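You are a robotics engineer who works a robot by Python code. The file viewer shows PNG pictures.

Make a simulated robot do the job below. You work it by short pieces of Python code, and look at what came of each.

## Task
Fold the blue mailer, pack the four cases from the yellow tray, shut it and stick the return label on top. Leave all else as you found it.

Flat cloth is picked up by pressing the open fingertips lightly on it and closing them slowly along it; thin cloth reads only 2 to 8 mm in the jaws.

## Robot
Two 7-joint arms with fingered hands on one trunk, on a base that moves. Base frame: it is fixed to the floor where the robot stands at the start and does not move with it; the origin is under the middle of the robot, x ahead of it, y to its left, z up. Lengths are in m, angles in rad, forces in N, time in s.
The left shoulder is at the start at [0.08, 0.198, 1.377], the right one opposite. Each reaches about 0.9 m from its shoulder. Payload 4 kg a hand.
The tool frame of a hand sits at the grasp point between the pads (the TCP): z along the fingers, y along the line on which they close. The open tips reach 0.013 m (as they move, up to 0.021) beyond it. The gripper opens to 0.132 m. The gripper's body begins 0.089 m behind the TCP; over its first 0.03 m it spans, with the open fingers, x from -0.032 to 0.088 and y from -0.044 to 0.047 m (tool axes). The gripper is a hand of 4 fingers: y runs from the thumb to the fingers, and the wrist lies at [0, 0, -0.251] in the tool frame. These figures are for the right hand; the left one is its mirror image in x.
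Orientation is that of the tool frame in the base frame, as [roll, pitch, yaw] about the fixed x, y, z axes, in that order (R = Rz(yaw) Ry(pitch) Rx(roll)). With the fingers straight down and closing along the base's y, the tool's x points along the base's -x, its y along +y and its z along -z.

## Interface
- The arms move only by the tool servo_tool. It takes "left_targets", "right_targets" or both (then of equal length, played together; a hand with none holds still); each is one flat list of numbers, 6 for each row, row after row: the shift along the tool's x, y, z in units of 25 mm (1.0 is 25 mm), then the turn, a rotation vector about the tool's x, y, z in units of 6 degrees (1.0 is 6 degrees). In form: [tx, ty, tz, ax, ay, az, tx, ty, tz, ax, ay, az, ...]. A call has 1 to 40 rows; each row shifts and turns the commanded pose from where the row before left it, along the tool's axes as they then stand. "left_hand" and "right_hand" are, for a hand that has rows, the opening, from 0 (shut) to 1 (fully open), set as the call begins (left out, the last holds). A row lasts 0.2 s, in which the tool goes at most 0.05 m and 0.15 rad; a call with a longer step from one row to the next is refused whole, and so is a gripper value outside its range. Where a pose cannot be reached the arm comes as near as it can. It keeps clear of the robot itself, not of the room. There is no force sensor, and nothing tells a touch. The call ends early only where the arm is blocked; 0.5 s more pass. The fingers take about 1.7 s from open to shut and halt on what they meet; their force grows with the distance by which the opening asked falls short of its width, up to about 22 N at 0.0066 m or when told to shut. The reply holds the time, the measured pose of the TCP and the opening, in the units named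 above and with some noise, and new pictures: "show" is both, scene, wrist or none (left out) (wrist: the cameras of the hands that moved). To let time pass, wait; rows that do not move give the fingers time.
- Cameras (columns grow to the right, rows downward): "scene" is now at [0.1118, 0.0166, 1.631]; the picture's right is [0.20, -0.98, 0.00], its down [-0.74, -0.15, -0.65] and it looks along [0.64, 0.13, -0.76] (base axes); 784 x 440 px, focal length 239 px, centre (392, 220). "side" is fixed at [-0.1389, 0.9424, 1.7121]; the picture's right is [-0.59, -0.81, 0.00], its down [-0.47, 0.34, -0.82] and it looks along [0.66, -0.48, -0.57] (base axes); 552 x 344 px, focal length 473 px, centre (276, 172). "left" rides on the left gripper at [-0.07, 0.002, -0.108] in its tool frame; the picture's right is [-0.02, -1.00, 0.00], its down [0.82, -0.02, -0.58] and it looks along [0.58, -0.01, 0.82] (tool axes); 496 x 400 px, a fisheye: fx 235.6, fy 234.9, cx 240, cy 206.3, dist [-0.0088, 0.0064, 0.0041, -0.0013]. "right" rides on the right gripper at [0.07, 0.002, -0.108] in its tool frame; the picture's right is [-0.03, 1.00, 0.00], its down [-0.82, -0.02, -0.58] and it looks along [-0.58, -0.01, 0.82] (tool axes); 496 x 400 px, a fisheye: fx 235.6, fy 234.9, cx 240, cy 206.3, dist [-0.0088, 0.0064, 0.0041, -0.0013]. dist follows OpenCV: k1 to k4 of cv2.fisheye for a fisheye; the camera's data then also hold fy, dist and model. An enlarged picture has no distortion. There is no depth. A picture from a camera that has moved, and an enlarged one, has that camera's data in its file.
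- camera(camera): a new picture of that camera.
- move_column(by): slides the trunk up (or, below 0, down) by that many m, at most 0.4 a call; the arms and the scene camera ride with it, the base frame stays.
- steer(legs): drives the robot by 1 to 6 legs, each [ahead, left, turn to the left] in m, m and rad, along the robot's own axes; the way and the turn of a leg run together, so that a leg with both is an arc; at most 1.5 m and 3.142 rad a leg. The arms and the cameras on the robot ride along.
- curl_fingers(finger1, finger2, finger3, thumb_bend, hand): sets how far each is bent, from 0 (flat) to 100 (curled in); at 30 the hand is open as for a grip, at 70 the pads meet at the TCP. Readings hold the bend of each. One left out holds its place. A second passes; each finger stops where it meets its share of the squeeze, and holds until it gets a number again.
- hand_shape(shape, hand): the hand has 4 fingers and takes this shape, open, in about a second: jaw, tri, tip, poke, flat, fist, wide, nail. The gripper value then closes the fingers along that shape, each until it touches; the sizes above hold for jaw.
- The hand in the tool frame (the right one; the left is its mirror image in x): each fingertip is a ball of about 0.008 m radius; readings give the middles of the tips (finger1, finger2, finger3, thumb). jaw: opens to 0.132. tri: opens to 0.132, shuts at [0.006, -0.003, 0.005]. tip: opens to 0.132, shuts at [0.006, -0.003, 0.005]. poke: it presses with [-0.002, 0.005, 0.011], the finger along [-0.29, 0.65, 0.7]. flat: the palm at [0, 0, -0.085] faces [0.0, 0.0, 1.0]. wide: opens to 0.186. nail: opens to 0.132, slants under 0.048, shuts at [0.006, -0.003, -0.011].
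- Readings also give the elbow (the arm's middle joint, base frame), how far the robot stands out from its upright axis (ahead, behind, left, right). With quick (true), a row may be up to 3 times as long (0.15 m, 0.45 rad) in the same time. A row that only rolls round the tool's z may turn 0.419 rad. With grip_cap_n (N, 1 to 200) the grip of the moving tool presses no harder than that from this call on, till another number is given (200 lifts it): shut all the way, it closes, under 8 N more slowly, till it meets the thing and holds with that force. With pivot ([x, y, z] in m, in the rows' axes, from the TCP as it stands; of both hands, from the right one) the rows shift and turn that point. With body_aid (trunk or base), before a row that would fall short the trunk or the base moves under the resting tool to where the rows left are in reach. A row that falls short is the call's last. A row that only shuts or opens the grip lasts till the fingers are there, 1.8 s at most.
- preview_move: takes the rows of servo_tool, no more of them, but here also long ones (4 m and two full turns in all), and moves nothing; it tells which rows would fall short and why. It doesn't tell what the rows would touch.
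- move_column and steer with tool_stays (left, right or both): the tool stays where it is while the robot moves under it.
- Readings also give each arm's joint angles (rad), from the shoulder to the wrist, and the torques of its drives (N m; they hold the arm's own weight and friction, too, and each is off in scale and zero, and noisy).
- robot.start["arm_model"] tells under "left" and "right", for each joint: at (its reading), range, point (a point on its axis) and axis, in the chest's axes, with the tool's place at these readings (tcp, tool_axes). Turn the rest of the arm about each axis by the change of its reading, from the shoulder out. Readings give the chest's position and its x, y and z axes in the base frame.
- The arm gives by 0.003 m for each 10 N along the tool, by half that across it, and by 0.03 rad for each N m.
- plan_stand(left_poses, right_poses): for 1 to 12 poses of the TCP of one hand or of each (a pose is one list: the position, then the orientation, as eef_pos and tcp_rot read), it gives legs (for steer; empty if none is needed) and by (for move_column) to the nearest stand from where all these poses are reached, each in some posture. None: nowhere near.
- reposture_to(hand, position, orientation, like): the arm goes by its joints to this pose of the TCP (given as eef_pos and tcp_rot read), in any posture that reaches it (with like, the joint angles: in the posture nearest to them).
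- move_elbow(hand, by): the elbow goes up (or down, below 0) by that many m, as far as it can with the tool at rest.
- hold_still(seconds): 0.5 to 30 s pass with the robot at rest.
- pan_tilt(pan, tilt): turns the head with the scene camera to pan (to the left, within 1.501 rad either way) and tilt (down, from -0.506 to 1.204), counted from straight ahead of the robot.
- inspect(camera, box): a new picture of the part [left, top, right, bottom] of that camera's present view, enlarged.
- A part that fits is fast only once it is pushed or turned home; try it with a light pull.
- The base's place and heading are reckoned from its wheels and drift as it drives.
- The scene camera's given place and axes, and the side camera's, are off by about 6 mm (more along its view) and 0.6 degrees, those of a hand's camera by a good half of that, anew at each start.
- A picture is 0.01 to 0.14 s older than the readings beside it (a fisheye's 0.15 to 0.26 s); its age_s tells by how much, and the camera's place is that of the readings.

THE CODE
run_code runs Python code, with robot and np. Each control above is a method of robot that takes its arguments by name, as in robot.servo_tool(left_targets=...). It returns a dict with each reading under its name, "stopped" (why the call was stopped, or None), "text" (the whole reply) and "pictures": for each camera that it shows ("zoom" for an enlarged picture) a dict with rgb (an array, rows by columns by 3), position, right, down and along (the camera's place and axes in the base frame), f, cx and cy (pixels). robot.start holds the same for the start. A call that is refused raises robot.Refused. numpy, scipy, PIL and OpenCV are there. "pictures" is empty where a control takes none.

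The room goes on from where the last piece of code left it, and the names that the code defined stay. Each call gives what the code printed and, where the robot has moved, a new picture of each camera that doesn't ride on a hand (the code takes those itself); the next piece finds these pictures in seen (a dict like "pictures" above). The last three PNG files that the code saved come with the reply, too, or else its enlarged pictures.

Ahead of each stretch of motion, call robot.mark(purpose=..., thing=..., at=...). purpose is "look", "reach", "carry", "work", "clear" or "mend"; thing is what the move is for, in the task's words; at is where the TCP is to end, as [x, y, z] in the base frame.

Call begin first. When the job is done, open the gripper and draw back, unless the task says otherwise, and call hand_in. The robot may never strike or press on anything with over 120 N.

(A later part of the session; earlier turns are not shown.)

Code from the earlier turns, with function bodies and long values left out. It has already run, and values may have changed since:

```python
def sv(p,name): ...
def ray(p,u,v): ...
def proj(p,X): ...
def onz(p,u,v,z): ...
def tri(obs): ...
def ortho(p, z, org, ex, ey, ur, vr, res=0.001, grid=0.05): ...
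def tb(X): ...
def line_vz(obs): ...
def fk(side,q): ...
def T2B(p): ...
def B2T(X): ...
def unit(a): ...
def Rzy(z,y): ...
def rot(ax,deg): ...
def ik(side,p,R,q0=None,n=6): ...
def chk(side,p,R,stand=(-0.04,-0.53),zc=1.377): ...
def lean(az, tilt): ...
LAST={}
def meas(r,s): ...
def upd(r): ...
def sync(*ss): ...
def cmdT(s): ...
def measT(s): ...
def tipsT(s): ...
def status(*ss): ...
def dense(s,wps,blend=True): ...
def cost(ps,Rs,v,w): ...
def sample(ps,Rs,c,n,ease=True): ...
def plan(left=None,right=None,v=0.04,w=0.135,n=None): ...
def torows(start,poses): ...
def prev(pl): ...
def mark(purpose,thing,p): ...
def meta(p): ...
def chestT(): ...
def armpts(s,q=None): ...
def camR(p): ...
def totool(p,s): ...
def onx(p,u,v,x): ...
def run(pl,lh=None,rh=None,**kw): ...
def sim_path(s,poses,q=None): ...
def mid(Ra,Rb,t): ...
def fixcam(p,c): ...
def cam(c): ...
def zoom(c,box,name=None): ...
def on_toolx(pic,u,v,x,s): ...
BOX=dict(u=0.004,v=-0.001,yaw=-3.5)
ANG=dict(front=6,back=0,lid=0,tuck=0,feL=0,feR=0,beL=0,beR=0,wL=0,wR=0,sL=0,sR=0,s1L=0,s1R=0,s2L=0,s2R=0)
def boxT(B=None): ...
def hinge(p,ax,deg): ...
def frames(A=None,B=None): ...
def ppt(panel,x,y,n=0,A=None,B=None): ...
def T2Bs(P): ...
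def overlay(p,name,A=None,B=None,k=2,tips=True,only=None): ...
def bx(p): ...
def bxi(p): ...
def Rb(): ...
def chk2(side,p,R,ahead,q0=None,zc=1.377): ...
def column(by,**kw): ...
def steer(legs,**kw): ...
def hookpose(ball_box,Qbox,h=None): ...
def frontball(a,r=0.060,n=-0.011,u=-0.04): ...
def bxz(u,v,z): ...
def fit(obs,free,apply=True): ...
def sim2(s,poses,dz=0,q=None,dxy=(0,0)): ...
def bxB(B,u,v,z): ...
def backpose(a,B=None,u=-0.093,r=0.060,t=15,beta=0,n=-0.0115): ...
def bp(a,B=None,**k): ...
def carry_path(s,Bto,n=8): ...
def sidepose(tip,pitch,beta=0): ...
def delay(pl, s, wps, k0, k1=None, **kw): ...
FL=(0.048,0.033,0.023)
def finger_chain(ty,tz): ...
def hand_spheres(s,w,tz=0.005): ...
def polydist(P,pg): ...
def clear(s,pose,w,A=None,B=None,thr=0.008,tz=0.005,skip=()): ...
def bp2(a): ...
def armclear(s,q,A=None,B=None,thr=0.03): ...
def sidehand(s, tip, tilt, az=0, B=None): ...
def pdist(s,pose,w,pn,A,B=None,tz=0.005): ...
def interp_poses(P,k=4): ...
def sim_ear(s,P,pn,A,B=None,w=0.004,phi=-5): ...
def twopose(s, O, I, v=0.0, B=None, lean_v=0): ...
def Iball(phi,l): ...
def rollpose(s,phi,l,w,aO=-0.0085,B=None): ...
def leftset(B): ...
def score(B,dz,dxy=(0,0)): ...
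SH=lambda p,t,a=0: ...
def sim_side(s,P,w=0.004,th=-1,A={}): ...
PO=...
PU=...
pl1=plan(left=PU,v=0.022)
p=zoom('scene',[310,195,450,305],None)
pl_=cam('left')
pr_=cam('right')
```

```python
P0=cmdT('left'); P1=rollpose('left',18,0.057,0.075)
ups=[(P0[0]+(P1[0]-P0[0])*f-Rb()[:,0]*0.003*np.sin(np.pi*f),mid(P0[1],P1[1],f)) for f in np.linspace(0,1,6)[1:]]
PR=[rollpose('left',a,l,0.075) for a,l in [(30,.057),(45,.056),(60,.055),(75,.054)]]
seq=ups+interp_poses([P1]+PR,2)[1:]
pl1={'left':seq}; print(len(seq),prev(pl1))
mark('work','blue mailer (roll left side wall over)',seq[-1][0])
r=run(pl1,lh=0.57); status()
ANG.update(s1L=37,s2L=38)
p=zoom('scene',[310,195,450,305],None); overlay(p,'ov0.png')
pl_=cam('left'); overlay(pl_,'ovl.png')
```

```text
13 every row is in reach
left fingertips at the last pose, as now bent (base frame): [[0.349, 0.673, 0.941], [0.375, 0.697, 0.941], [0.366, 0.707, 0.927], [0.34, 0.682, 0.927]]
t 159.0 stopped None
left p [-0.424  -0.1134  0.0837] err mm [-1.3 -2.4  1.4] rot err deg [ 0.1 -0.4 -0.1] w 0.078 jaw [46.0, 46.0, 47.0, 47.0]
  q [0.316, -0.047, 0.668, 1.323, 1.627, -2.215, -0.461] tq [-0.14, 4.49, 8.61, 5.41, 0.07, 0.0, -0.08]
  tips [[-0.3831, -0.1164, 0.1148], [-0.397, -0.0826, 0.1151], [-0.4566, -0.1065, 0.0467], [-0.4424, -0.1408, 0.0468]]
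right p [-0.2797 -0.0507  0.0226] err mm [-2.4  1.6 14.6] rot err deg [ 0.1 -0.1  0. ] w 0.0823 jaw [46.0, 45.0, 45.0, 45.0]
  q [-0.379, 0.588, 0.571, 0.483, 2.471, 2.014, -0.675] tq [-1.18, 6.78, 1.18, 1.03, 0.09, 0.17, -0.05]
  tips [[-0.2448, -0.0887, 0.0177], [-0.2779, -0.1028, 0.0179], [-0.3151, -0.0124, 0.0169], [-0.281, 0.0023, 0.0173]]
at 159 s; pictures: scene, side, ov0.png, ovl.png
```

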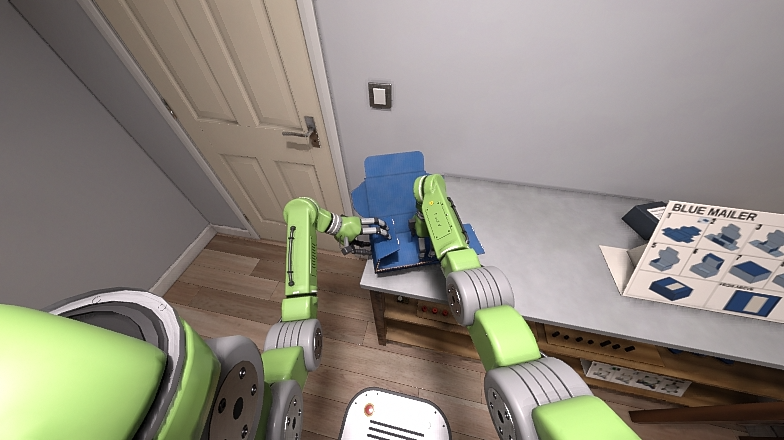

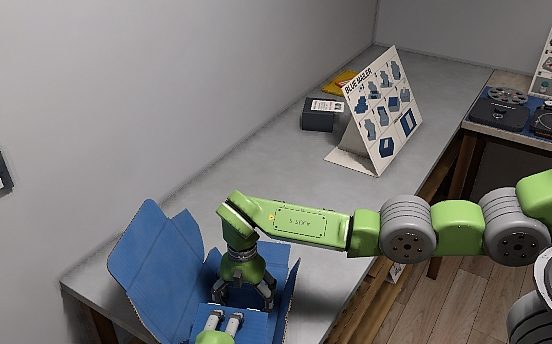

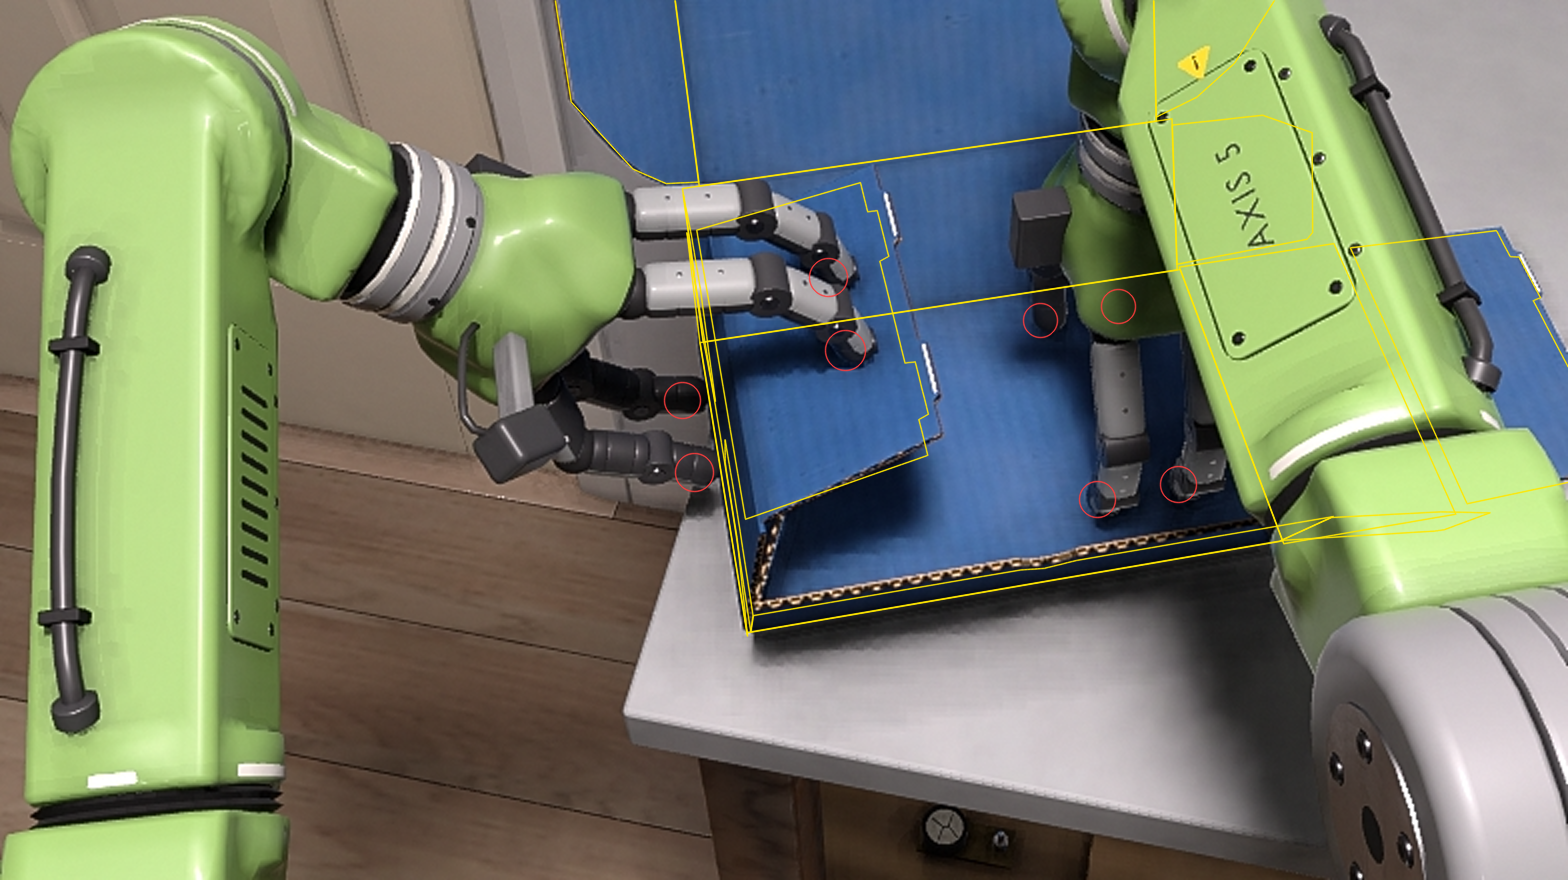

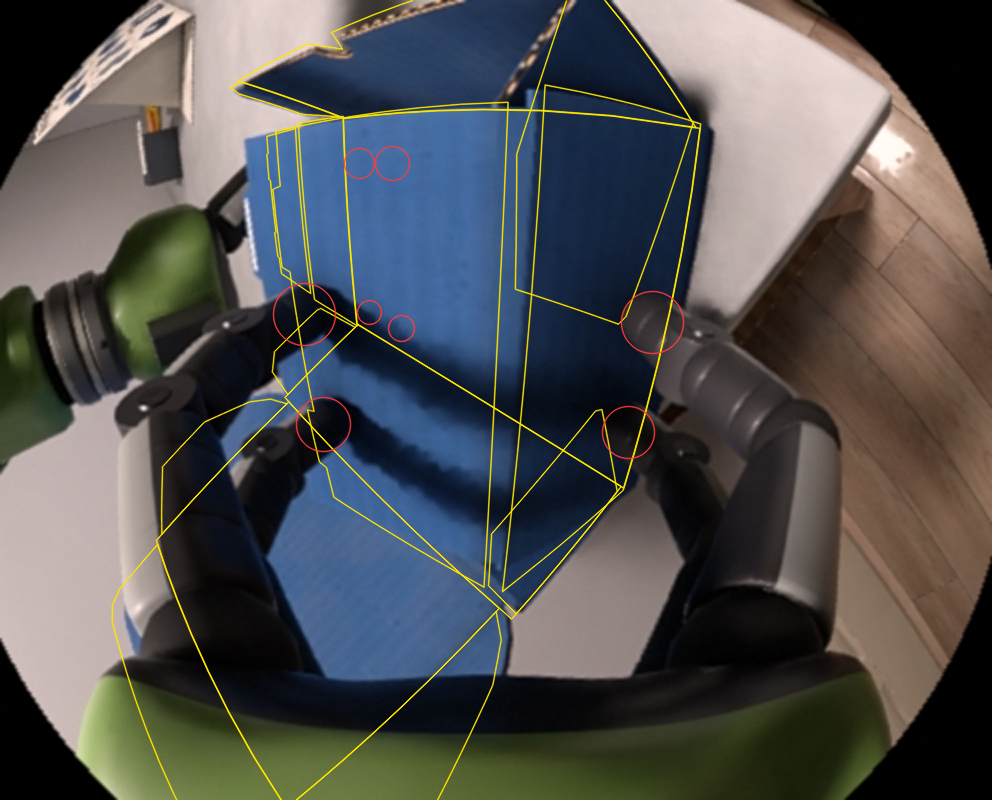

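```python
obs=[(p,875/2,167/2,'s2L',-0.2713,0.0695),(p,941/2,434/2,'s2L',-0.2713,-0.0695),(pl_,247/2,138/2,'s2L',-0.2713,-0.0695),(pl_,527/2,92/2,'sL',-0.1915,-0.0765),(p,757/2,604/2,'front',-0.113,-0.1505),(pl_,712/2,129/2,'sL',-0.1145,-0.0765)]
fit(obs,['sL','s1L','s2L','front','u','v'],apply=False)
z1=zoom('left',[200,0,380,110],'z1.png')
z2=zoom('scene',[360,240,410,280],'z2.png')
```

```text
{'sL': 95.3, 's1L': 61.1, 's2L': -0.0, 'front': 67.8, 'u': -333.7, 'v': -73.3} res mm [-1.1 -0.4  0.3  1.5 -0.1  0.6 -1.6  0.1 -2.2  0.3 -3.  -0.2]
at 159 s; pictures: z1.png, z2.png
```

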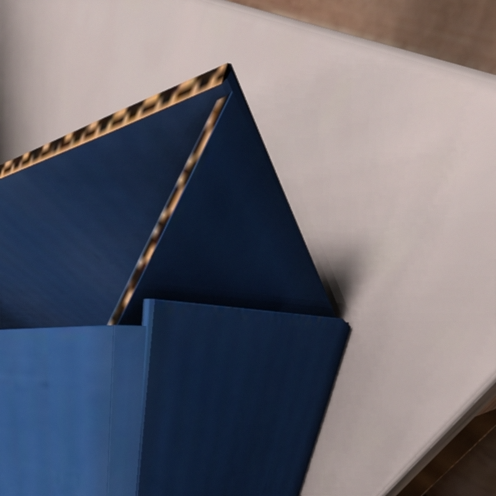

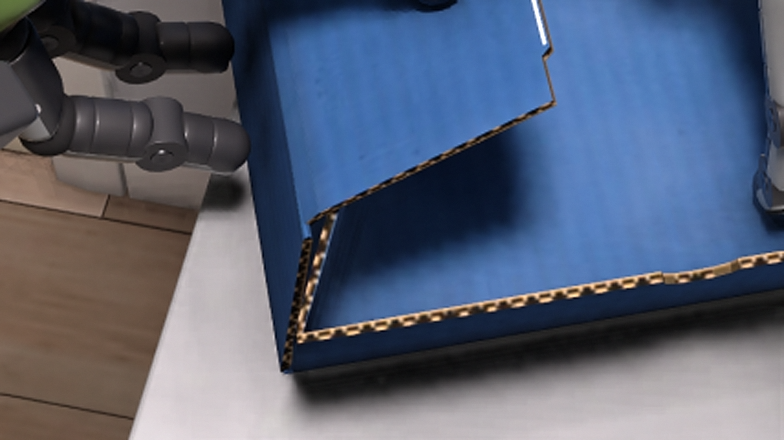

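```python
PR=[rollpose('left',a,l,0.075) for a,l in [(82,.053),(90,.052),(98,.051),(105,.050)]]
pl1={'left':PR}
for P in PR: print(bxi(P[0]).round(3),np.degrees(np.arccos(-P[1][2,2])).round(1))
mark('work','blue mailer (roll left side wall over)',PR[-1][0])
r=run(pl1); status()
ANG.update(s1L=60,s2L=45,sL=91,feL=100,beL=100)
p=zoom('scene',[330,205,440,290],None); overlay(p,'ov0.png')
pl_=cam('left'); overlay(pl_,'ovl.png')
z1=zoom('left',[190,0,370,130],'z1.png')
```

```text
[-0.096  0.     0.069] 45.2
[-0.095  0.     0.062] 44.1
[-0.095  0.     0.054] 44.0
[-0.095  0.     0.047] 44.8
t 160.4 stopped None
left p [-0.4201 -0.1107  0.0645] err mm [ 1.3 -0.2  9.1] rot err deg [ 1.2 -1.  -0.1] w 0.0813 jaw [43.0, 44.0, 47.0, 47.0]
  q [0.3, -0.037, 0.62, 1.316, 1.557, -2.145, -0.541] tq [1.11, 0.85, 2.5, 0.97, -4.5, -1.91, -0.16]
  tips [[-0.3762, -0.1132, 0.0977], [-0.39, -0.0793, 0.0989], [-0.4535, -0.1036, 0.0282], [-0.4393, -0.1379, 0.0278]]
right p [-0.2796 -0.0511  0.0225] err mm [-2.2  1.2 14.5] rot err deg [ 0.1 -0.3  0. ] w 0.0822 jaw [46.0, 45.0, 45.0, 45.0]
  q [-0.38, 0.597, 0.562, 0.48, 2.473, 2.011, -0.674] tq [-0.75, 7.12, 1.57, 0.76, -0.19, 0.35, -0.06]
  tips [[-0.245, -0.0874, 0.0166], [-0.2778, -0.1032, 0.0178], [-0.3149, -0.0128, 0.0167], [-0.2808, 0.0019, 0.0172]]
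at 160 s; pictures: scene, side, ov0.png, ovl.png, z1.png
```

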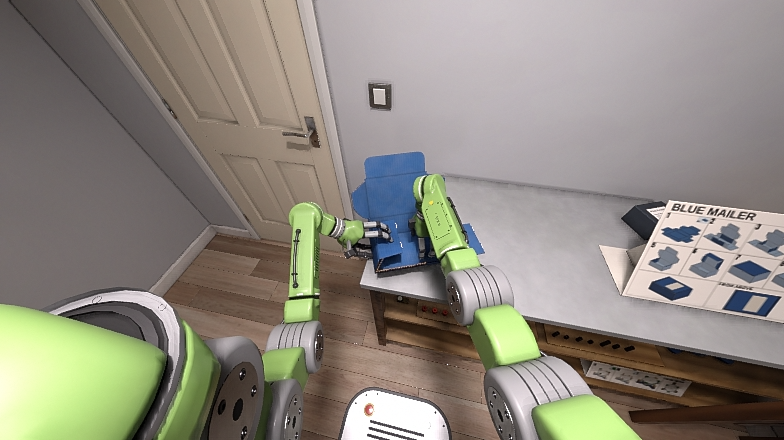

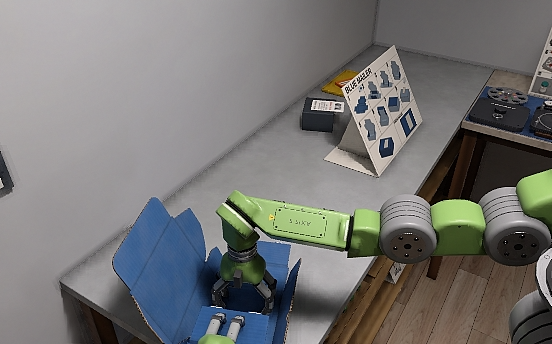

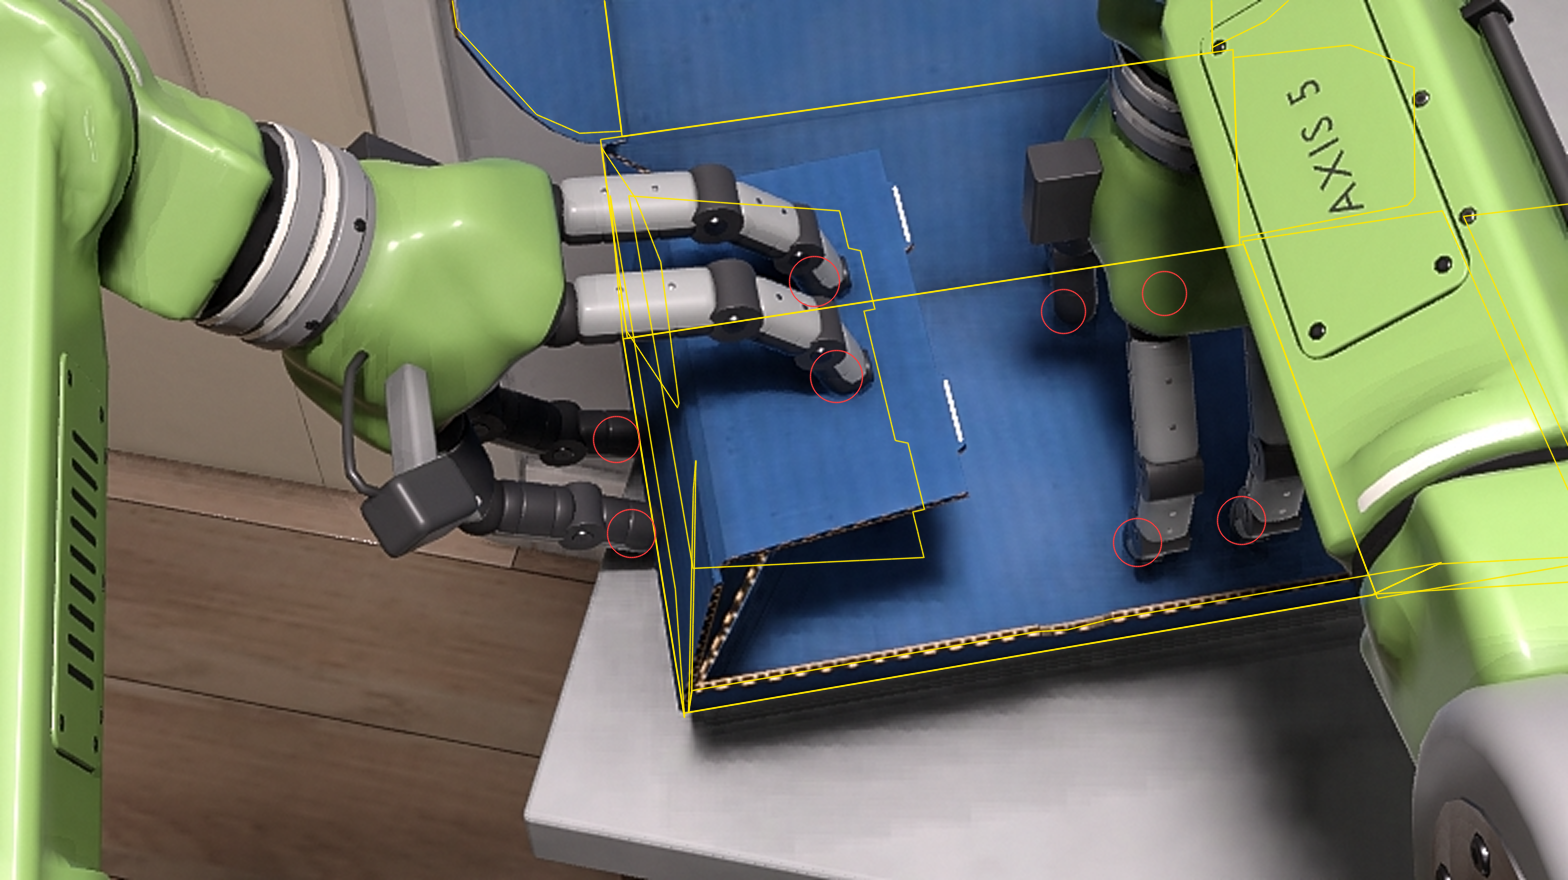

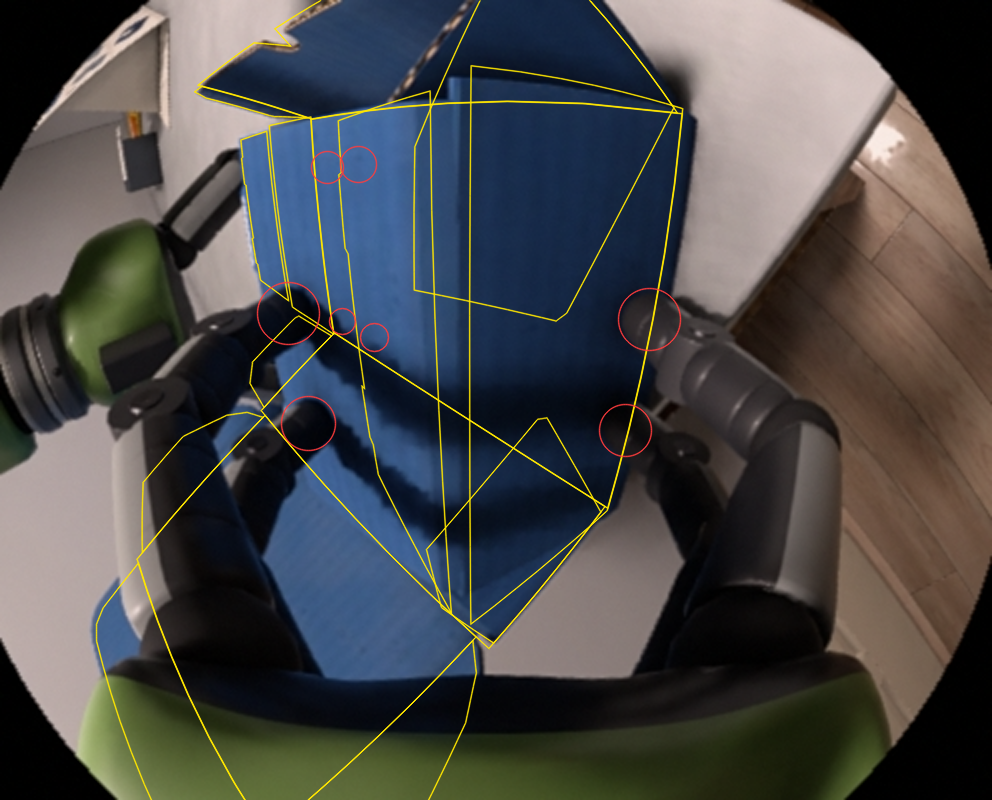

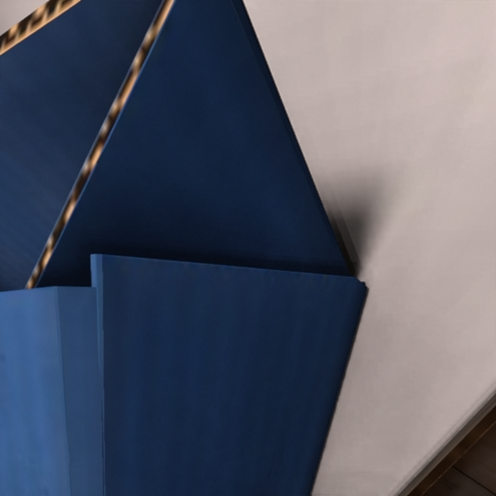

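```python
obs=[(p,878/2,151/2,'s2L',-0.2713,0.0695),(p,967/2,493/2,'s2L',-0.2713,-0.0695),(pl_,238/2,139/2,'s2L',-0.2713,-0.0695),(pl_,449/2,77/2,'sL',-0.1915,-0.0765),(p,699/2,686/2,'front',-0.113,-0.1505),(pl_,696/2,118/2,'sL',-0.1145,-0.0765),(p,606/2,146/2,'back',-0.113,0.151)]
fit(obs,['sL','s1L','s2L','front','back','u','v'],apply=False)
print(FL,[ (j['range']) for j in robot.start['arm_model']['left']['joints']] if 'joints' in robot.start['arm_model']['left'] else robot.start['arm_model']['left'])
def tzw(w): return 0.005-max(0,w-0.132)/0.054*0.018
def cup(s,up,t,w=0.186,az=0,roll=0,B=None):
    # up = middle between the two upper fingertips (box frame); camera up
    g=-1 if s=='left' else 1; a=np.radians(t); z=np.array([-g*np.sin(a),0,-np.cos(a)]); y=np.array([0,1.,0])
    Q=rot([0,0,1],az)@np.stack([np.cross(y,z),y,z],1)@rot([0,0,1],roll); M=boxT(B); Q=M[:3,:3]@Q
    return ((M@np.r_[up,1])[:3]-Q@np.array([g*0.018,0,tzw(w)]),Q)
A0={'sL':48,'s1L':20,'s2L':15,'feL':75,'beL':73,'front':68,'back':65}
for t in(60,68,75):
  for u in(-0.20,-0.16,-0.13,-0.115,-0.10):
    P=cup('left',(u,0,0.008+0.036*np.sin(np.radians(t))),t); th=48
    def dd(th): return min([pdist('left',P,0.186,pn,{**A0,'sL':th},tz=tzw(0.186))+(pn,) for pn in('sL','s2L')],key=lambda t:t[0])
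    while th<120 and dd(th)[0]<0: th+=1
    print(t,u,'th',th,dd(th)[1],dd(th)[3],clear('left',P,0.186,{**A0,'sL':th},thr=0.006,tz=tzw(0.186),skip=('sL','s2L')),sim2('left',[P]).round(2))
```

```text
{'sL': 98.0, 's1L': 74.0, 's2L': -0.0, 'front': 65.5, 'back': 69.2, 'u': -333.1, 'v': -73.1} res mm [-0.8 -0.8 -0.1  1.   0.2  0.2 -2.1  0.3 -1.8  0.3 -3.5 -1.  -0.9  0.2]
(0.048, 0.033, 0.023) {'at': [0.3358, -0.60528, 1.66051, 0.9519, 1.12975, -2.67925, 2.36492], 'range': [[-1.8675, 1.8675], [-1.15192, 2.16421], [-0.45379, 1.65806], [0.03491, 2.56563], [-2.86234, 2.86234], [-2.86234, 2.86234], [-3.00197, 3.00197]], 'point': [[0.0783, 0.1971, 0.1003], [0.0784, 0.1971, 0.0003], [-0.0116, 0.1656, -0.1379], [0.1431, 0.2197, -0.1892], [0.2411, 0.2538, -0.1805], [0.4185, 0.3158, -0.0925], [0.4187, 0.3159, -0.1625]], 'axis': [[-0.0011, -0.0003, 1.0], [0.3295, -0.9442, 0.0001], [0.3295, -0.9442, 0.0001], [0.3295, -0.9442, 0.0001], [-0.8552, -0.2985, -0.4237], [-0.6193, -0.6075, 0.4974], [-0.0026, -0.0019, 1.0]], 'slides': [False, False, False, False, False, False, False], 'tcp': [0.4192, 0.3162, -0.3439], 'tool_axes': [[-1.0, 0.0005, -0.0026], [0.0005, 1.0, 0.0019], [0.0026, 0.0019, -1.0]]}
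60 -0.2 th 48 cam-tip sL {} [[ 0.    0.63 -0.06  0.76  0.86  1.82 -2.22  0.66]]
60 -0.16 th 48 cam+f1 sL {} [[ 0.    0.54 -0.05  0.65  1.    1.78 -2.13  0.69]]
60 -0.13 th 57 cam-f1 sL {'table': ('far-tip', 3)} [[ 0.    0.47 -0.06  0.65  1.02  1.73 -2.04  0.68]]
60 -0.115 th 67 cam+f1 sL {'table': ('far-tip', 3), 'front': ('cam-tip', -1), 'back': ('cam+tip', -3), 'feL': ('cam-f2', 0), 'beL': ('cam+f2', -2)} [[ 0.    0.43 -0.06  0.65  1.02  1.71 -2.    0.67]]
60 -0.1 th 80 cam-f1 sL {'table': ('far-tip', 3), 'front': ('cam-f2', -6), 'back': ('cam+f2', -8), 'feL': ('cam-f2', -6), 'beL': ('cam+f2', -8)} [[ 0.    0.4  -0.07  0.66  1.02  1.68 -1.95  0.67]]
68 -0.2 th 48 cam-tip sL {} [[ 0.    0.66 -0.    0.69  0.79  1.95 -2.24  0.61]]
68 -0.16 th 48 cam-f1 sL {'table': ('far-tip', 5)} [[ 0.    0.57 -0.03  0.66  0.87  1.9  -2.12  0.59]]
68 -0.13 th 54 cam+f1 sL {'table': ('far-tip', 3)} [[ 0.    0.5  -0.04  0.64  0.91  1.86 -2.03  0.58]]
68 -0.115 th 64 cam+f1 sL {'table': ('far-tip', 3), 'front': ('cam-tip', -2), 'back': ('cam+tip', -4), 'feL': ('cam-f2', -1), 'beL': ('cam+tip', -3)} [[ 0.    0.46 -0.04  0.63  0.93  1.83 -1.98  0.58]]
68 -0.1 th 77 cam+f1 sL {'table': ('far-tip', 3), 'front': ('cam-f2', -6), 'back': ('cam+f2', -8), 'feL': ('cam-f2', -6), 'beL': ('cam+f2', -8)} [[ 0.    0.43 -0.04  0.62  0.94  1.81 -1.94  0.57]]
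75 -0.2 th 48 cam-tip sL {} [[ 0.    0.67  0.06  0.6   0.73  2.07 -2.26  0.56]]
75 -0.16 th 48 cam+f2 sL {'table': ('far-tip', 3)} [[ 0.    0.58  0.03  0.58  0.81  2.01 -2.13  0.54]]
75 -0.13 th 52 cam-f1 sL {'table': ('far-tip', 3)} [[ 0.    0.51  0.01  0.56  0.85  1.97 -2.04  0.51]]
75 -0.115 th 62 cam-f1 sL {'table': ('far-tip', 3), 'front': ('cam-tip', -2), 'back': ('cam+tip', -5), 'feL': ('cam-f2', -1), 'beL': ('cam+tip', -3)} [[ 0.    0.48  0.01  0.56  0.87  1.95 -1.99  0.5 ]]
75 -0.1 th 74 cam+f1 sL {'table': ('far-tip', 3), 'front': ('cam-f2', -6), 'back': ('cam+f2', -8), 'feL': ('cam-f2', -6), 'beL': ('cam+f2', -8)} [[ 0.    0.44  0.01  0.54  0.89  1.93 -1.94  0.49]]
at 160 s; pictures: none, as the robot has not moved
```

```python
BOX.update(u=-0.333,v=-0.074)
ANG.update(A0); ANG.update(front=67,back=67)
Pc0=cup('left',(-0.208,0.002,0.058),72)
Q1=SH((0,0,0),60)[1]
WB=[rollpose('left',68,0.054,0.075),(bx([-0.135,0,0.088]),SH((0,0,0),55)[1]),(bx([-0.185,0,0.082]),mid(Q1,Pc0[1],0.25)),(bx([-0.212,0,0.062]),mid(Q1,Pc0[1],0.62)),Pc0]
plB=plan(left=WB,v=0.03); print(len(plB['left']),prev(plB))
for ps in plB['left']: print(bxi(ps[0]).round(3),clear('left',ps,0.075,thr=0.01))
zu=0.0415
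WE=[cup('left',(-0.165,0.003,zu+0.004),72,az=-2),cup('left',(-0.135,0.004,zu),72,az=-3),cup('left',(-0.119,0.005,zu),72,az=-3),cup('left',(-0.112,-0.004,zu),72,az=-3),cup('left',(-0.104,-0.002,zu+0.001),72,az=0)]
def thneed(P,w):
    th=48
    def dd(th): return min([pdist('left',P,w,pn,{'sL':th},tz=tzw(w))+(pn,) for pn in('sL','s2L')],key=lambda t:t[0])
    while th<120 and dd(th)[0]<0: th+=1
    return th,dd(th)[1],dd(th)[3]
for P in interp_poses([Pc0]+WE,2): print(bxi(P[0]).round(3),thneed(P,0.186),clear('left',P,0.186,{'sL':thneed(P,0.186)[0]},thr=0.005,tz=tzw(0.186),skip=('sL','s2L')))
for uu in(-0.10,-0.094,-0.088):
    P=cup('left',(uu,0,0.05),72,w=0.155); print(uu,bxi(P[0]).round(4),thneed(P,0.155),clear('left',P,0.155,{'sL':90,'front':90,'back':90,'feL':90,'beL':90},thr=0.015,tz=tzw(0.155)))
```

```text
16 every row is in reach
left fingertips at the last pose, as now bent (base frame): [[0.331, 0.798, 0.915], [0.323, 0.806, 0.881], [0.252, 0.739, 0.881], [0.26, 0.73, 0.915]]
[-0.097 -0.     0.063] {'feL': ('cam-f2', -8), 'beL': ('far-f2', -8), 'sL': ('far-f2', -8), 's2L': ('body', -14)}
[-0.11  -0.     0.082] {'feL': ('cam-tip', -5), 'beL': ('far-tip', -5), 'sL': ('far-f1', -9), 's2L': ('far-f1', -2)}
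[-0.136  0.     0.088] {'sL': ('far-tip', -8), 's2L': ('cam-f2', 7)}
[-0.152 -0.     0.086] {'sL': ('cam-tip', -1), 's2L': ('cam-tip', 8)}
[-0.167  0.     0.084] {'sL': ('cam-tip', 9), 's2L': ('far+f1', 0)}
[-0.182  0.     0.082] {'s2L': ('far+f1', -10)}
[-0.19   0.     0.078] {'s2L': ('far+f2', -8)}
[-0.196  0.     0.074] {'s2L': ('cam+f2', -8)}
[-0.201  0.     0.07 ] {'s2L': ('cam+tip', -8)}
[-0.207  0.     0.065] {'s2L': ('cam+tip', 1)}
[-0.212  0.     0.061] {'s2L': ('cam+tip', 7)}
[-0.209  0.001  0.056] {'s2L': ('cam+tip', 8)}
[-0.207  0.001  0.05 ] {'s2L': ('cam+tip', 9)}
[-0.205  0.001  0.045] {}
[-0.202  0.002  0.04 ] {}
[-0.201  0.002  0.037] {}
[-0.201  0.002  0.037] (48, 'cam-tip', 's2L') {}
[-0.18   0.002  0.031] (48, 'cam-tip', 'sL') {}
[-0.158  0.003  0.024] (48, 'cam-f2', 'sL') {}
[-0.143  0.003  0.022] (48, 'cam-f1', 'sL') {'table': ('far-tip', 4)}
[-0.128  0.004  0.02 ] (50, 'cam-f1', 'sL') {'table': ('far-tip', 2)}
[-0.12   0.004  0.02 ] (55, 'cam-f1', 'sL') {'table': ('far-tip', 2), 'back': ('cam+tip', 4), 'beL': ('cam+tip', 4)}
[-0.112  0.005  0.02 ] (62, 'cam-f1', 'sL') {'table': ('far-tip', 2), 'front': ('cam-tip', 3), 'back': ('cam+tip', 1), 'feL': ('cam-tip', 1), 'beL': ('cam+f2', 2)}
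[-0.109  0.     0.02 ] (63, 'cam+f1', 'sL') {'table': ('far-tip', 2), 'front': ('cam-tip', 1), 'back': ('cam+f2', -3), 'feL': ('cam-tip', 0), 'beL': ('cam+f2', -2)}
[-0.105 -0.004  0.02 ] (71, 'cam+f1', 'sL') {'table': ('far-tip', 2), 'front': ('cam-tip', 1), 'back': ('cam+f2', -8), 'feL': ('cam-tip', 3), 'beL': ('cam+f2', -6)}
[-0.101 -0.003  0.021] (73, 'cam+f1', 'sL') {'table': ('far-tip', 3), 'front': ('cam-f2', -2), 'back': ('cam+f2', -8), 'feL': ('cam-f2', 0), 'beL': ('cam+f2', -7)}
[-0.097 -0.002  0.021] (74, 'cam+f1', 'sL') {'table': ('far-tip', 3), 'front': ('cam-f2', -5), 'back': ('cam+f2', -7), 'feL': ('cam-f2', -3), 'beL': ('cam+f2', -7)}
-0.1 [-0.103  -0.      0.0321] (89, 'cam+f2', 'sL') {'table': ('far-tip', 11), 'base': ('far-tip', 11), 'front': ('cam-f2', -1), 'back': ('cam+f2', -1), 'feL': ('cam-f2', 2), 'beL': ('cam+f2', 2), 'sL': ('cam+f2', 1)}
-0.094 [-0.097  -0.      0.0321] (95, 'cam+f2', 'sL') {'table': ('far-tip', 11), 'base': ('far+tip', 11), 'front': ('cam-f2', -1), 'back': ('cam+f2', -1), 'lid': ('cam+f2', 14), 'feL': ('cam-f1', 0), 'beL': ('cam+f1', 0), 'wL': ('camera', 14), 'sL': ('cam-f1', -2)}
-0.088 [-0.091  -0.      0.0321] (101, 'cam+f2', 'sL') {'table': ('far-tip', 11), 'base': ('far+tip', 11), 'front': ('cam-f1', -4), 'back': ('cam+f1', -4), 'lid': ('cam+f1', 11), 'feL': ('cam-f1', -3), 'beL': ('cam+f1', -3), 'wL': ('camera', 11), 'sL': ('cam+f1', -5)}
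at 160 s; pictures: scene, side
```

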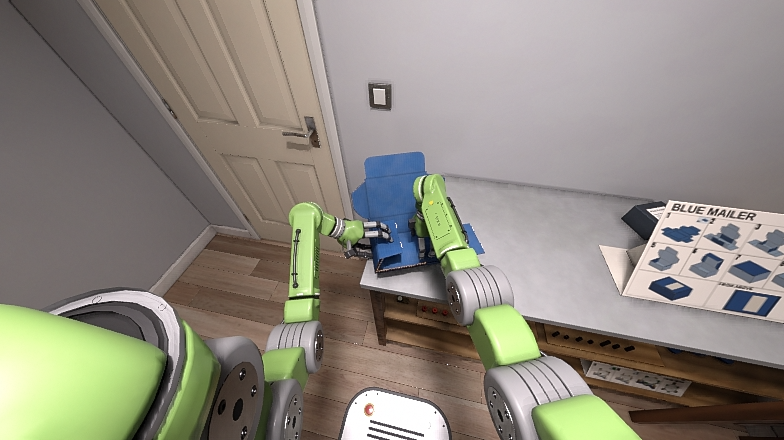

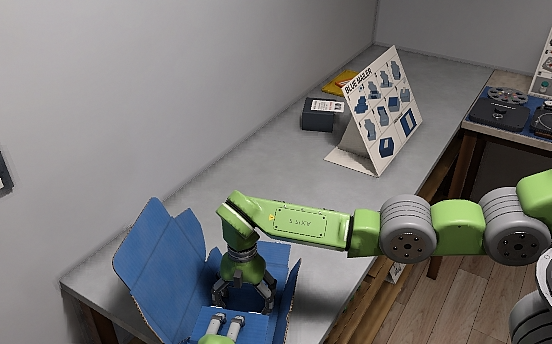

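```python
Pc0=cup('left',(-0.208,0.002,0.056),72)
WB=[rollpose('left',68,0.054,0.075),(bx([-0.135,0,0.088]),SH((0,0,0),55)[1]),(bx([-0.195,0,0.082]),mid(Q1,Pc0[1],0.15)),(bx([-0.218,0,0.062]),mid(Q1,Pc0[1],0.58)),Pc0]
plB=plan(left=WB,v=0.03)
mark('mend','blue mailer (cup its left end to hold the walls upright)',Pc0[0])
r=run(plB)
r=upd(robot.hand_shape(shape='wide',hand='left')); status()
print(LAST['left_fingertips'])
p=zoom('scene',[310,195,450,305],None); overlay(p,'ov0.png')
pl_=cam('left'); overlay(pl_,'ovl.png')
```

```text
t 165.0 stopped None
left p [-0.522  -0.1489  0.0427] err mm [-1.7 -1.4 -0.2] rot err deg [-0.   0.1 -0.1] w 0.1552 wide [3.0, 3.0, 5.0, 31.0]
  q [0.686, -0.014, 0.77, 0.688, 2.035, -2.279, 0.606] tq [0.21, 6.19, 9.67, 6.3, 1.49, 0.39, -0.13]
  tips [[-0.5652, -0.0568, 0.0627], [-0.5752, -0.0615, 0.0289], [-0.4994, -0.2466, 0.028], [-0.4884, -0.2399, 0.0621]]
right p [-0.2802 -0.0504  0.0216] err mm [-2.8  1.9 13.6] rot err deg [-0.1  0.2 -0. ] w 0.0832 jaw [45.0, 45.0, 44.0, 45.0]
  q [-0.377, 0.586, 0.572, 0.485, 2.475, 2.016, -0.681] tq [-1.11, 6.62, 2.02, 1.68, 0.02, -0.23, 0.0]
  tips [[-0.2449, -0.0906, 0.016], [-0.2785, -0.1026, 0.0171], [-0.3156, -0.0111, 0.0161], [-0.2814, 0.0026, 0.0161]]
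[[-0.0172, 0.1016, -0.0116], [0.0183, 0.101, -0.0116], [0.0188, -0.099, -0.0101], [-0.0176, -0.0969, -0.0087]]
at 165 s; pictures: scene, side, ov0.png, ovl.png
```

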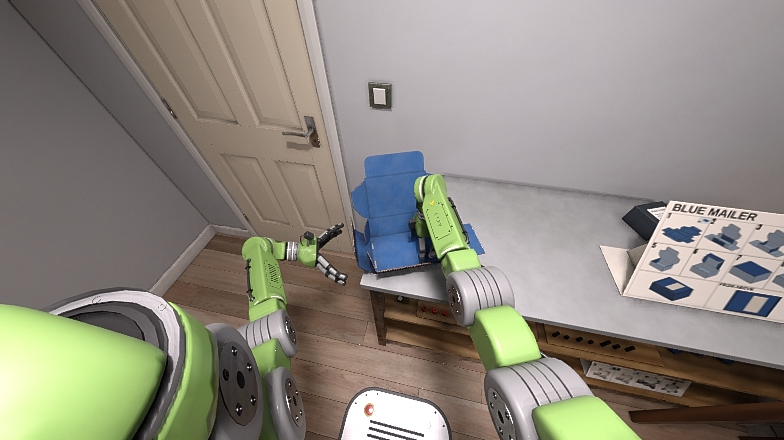

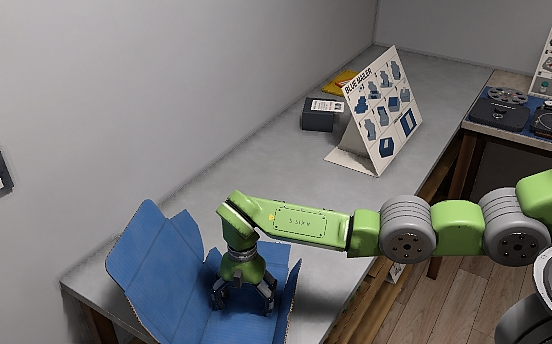

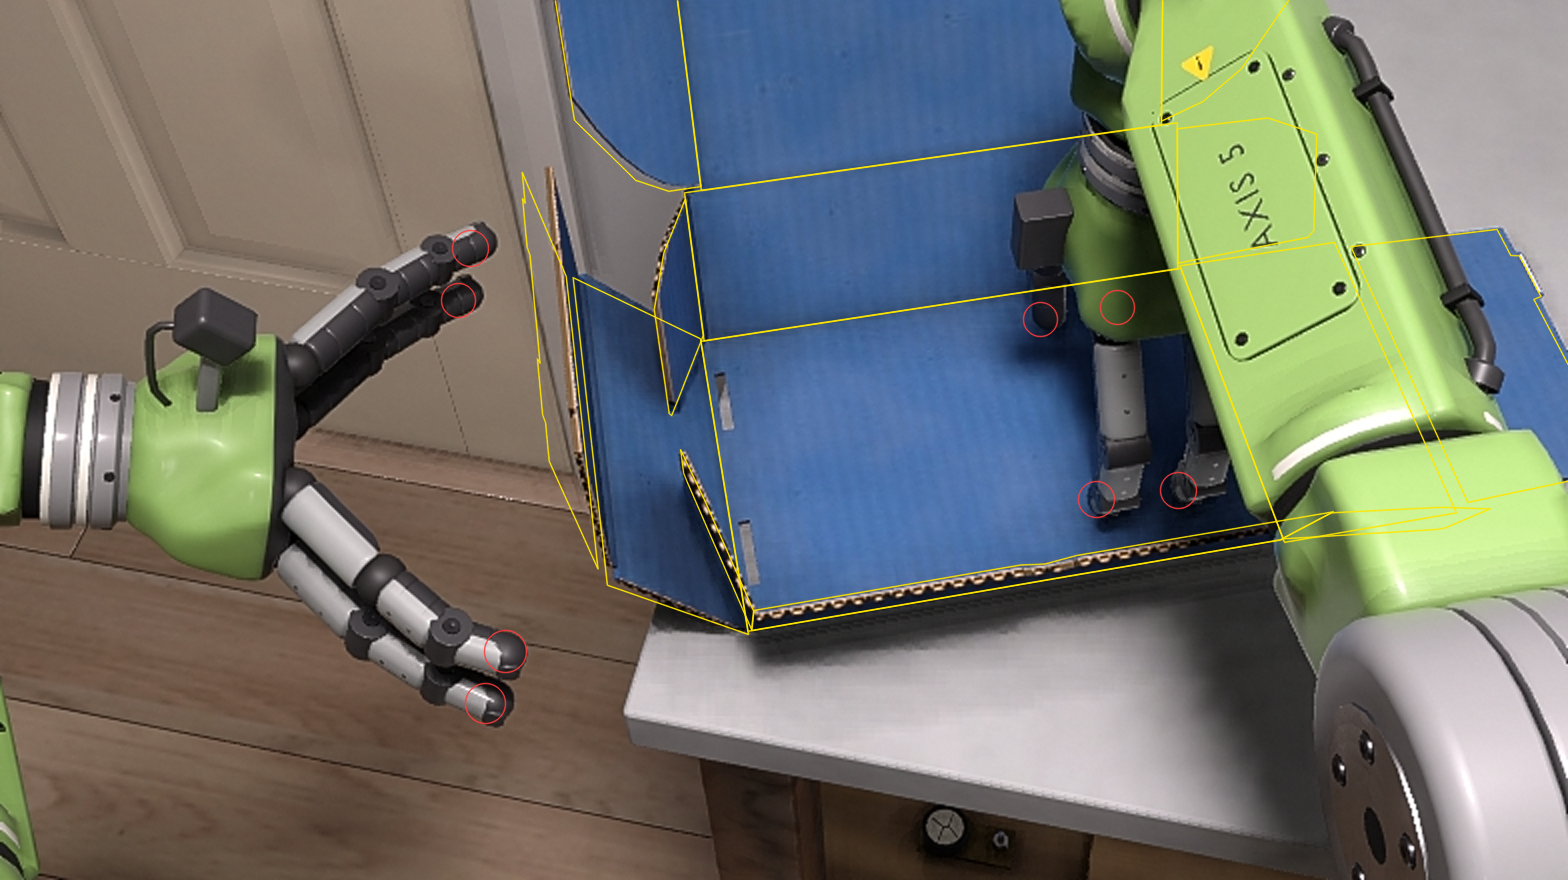

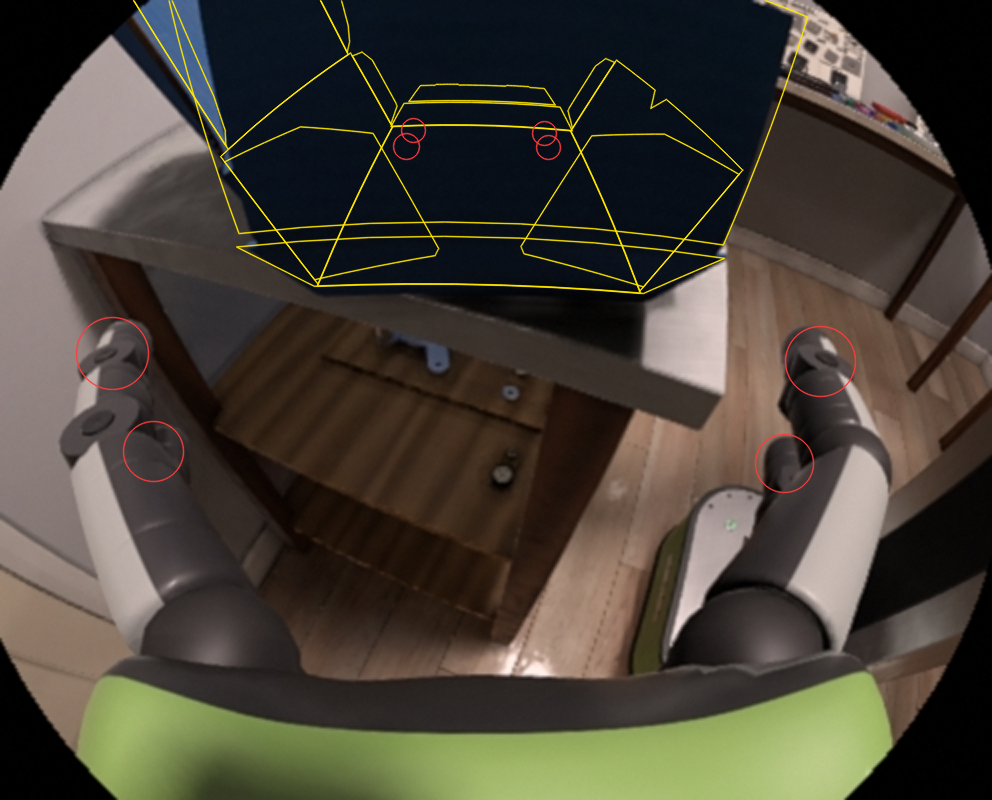

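```python
ANG.update(sL=49,s1L=30,s2L=10)
zu=0.042
WE=[cup('left',(-0.165,0.002,zu+0.004),72,az=-2),cup('left',(-0.135,0.003,zu),72,az=-3),cup('left',(-0.1195,0.004,zu),72,az=-3),cup('left',(-0.113,-0.006,zu),72,az=-3),cup('left',(-0.105,-0.004,zu+0.001),72,az=0)]
seq=interp_poses([cmdT('left')]+WE[:2],2)[1:]+[WE[2]]+interp_poses(WE[2:],2)[1:]
pl1={'left':seq}; print(len(seq),prev(pl1))
mark('reach','blue mailer (cup its left end)',seq[-1][0])
r=run(pl1,lh=1.0); status()
print(LAST['left_fingertips'],[bxi(t).round(3) for t in tipsT('left')])
p=zoom('scene',[310,195,450,305],None); overlay(p,'ov0.png',{'sL':74})
pl_=cam('left'); overlay(pl_,'ovl.png',{'sL':74})
```

```text
9 every row is in reach
left fingertips at the last pose, as now bent (base frame): [[0.422, 0.765, 0.906], [0.415, 0.773, 0.872], [0.269, 0.634, 0.871], [0.275, 0.627, 0.906]]
t 167.4 stopped None
left p [-0.4262 -0.1136  0.0291] err mm [-3.6  0.9 -0.8] rot err deg [ 0.  -0.3  0.3] w 0.1858 wide [1.0, 3.0, 2.0, 0.0]
  q [0.454, -0.091, 0.738, 0.798, 1.883, -1.937, 0.492] tq [-1.78, 4.99, 8.9, 5.77, 1.96, -0.14, -0.35]
  tips [[-0.4722, -0.0202, 0.0499], [-0.4805, -0.0253, 0.0152], [-0.4034, -0.2143, 0.0161], [-0.3963, -0.2104, 0.0511]]
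right p [-0.2804 -0.0504  0.0218] err mm [-3.   1.9 13.8] rot err deg [-0.1 -0.2  0.1] w 0.0844 jaw [45.0, 44.0, 45.0, 45.0]
  q [-0.379, 0.586, 0.572, 0.483, 2.47, 2.018, -0.682] tq [-1.49, 7.3, 1.48, 1.4, 0.17, -0.1, 0.17]
  tips [[-0.245, -0.0906, 0.0164], [-0.2773, -0.1046, 0.0173], [-0.3158, -0.0112, 0.0161], [-0.2817, 0.0025, 0.0163]]
[[-0.0178, 0.1038, -0.0131], [0.0182, 0.1023, -0.0117], [0.0178, -0.1018, -0.0123], [-0.018, -0.1009, -0.0153]] [array([-0.109,  0.102,  0.042]), array([-0.119,  0.1  ,  0.007]), array([-0.118, -0.104,  0.008]), array([-0.11 , -0.103,  0.043])]
at 167 s; pictures: scene, side, ov0.png, ovl.png
```

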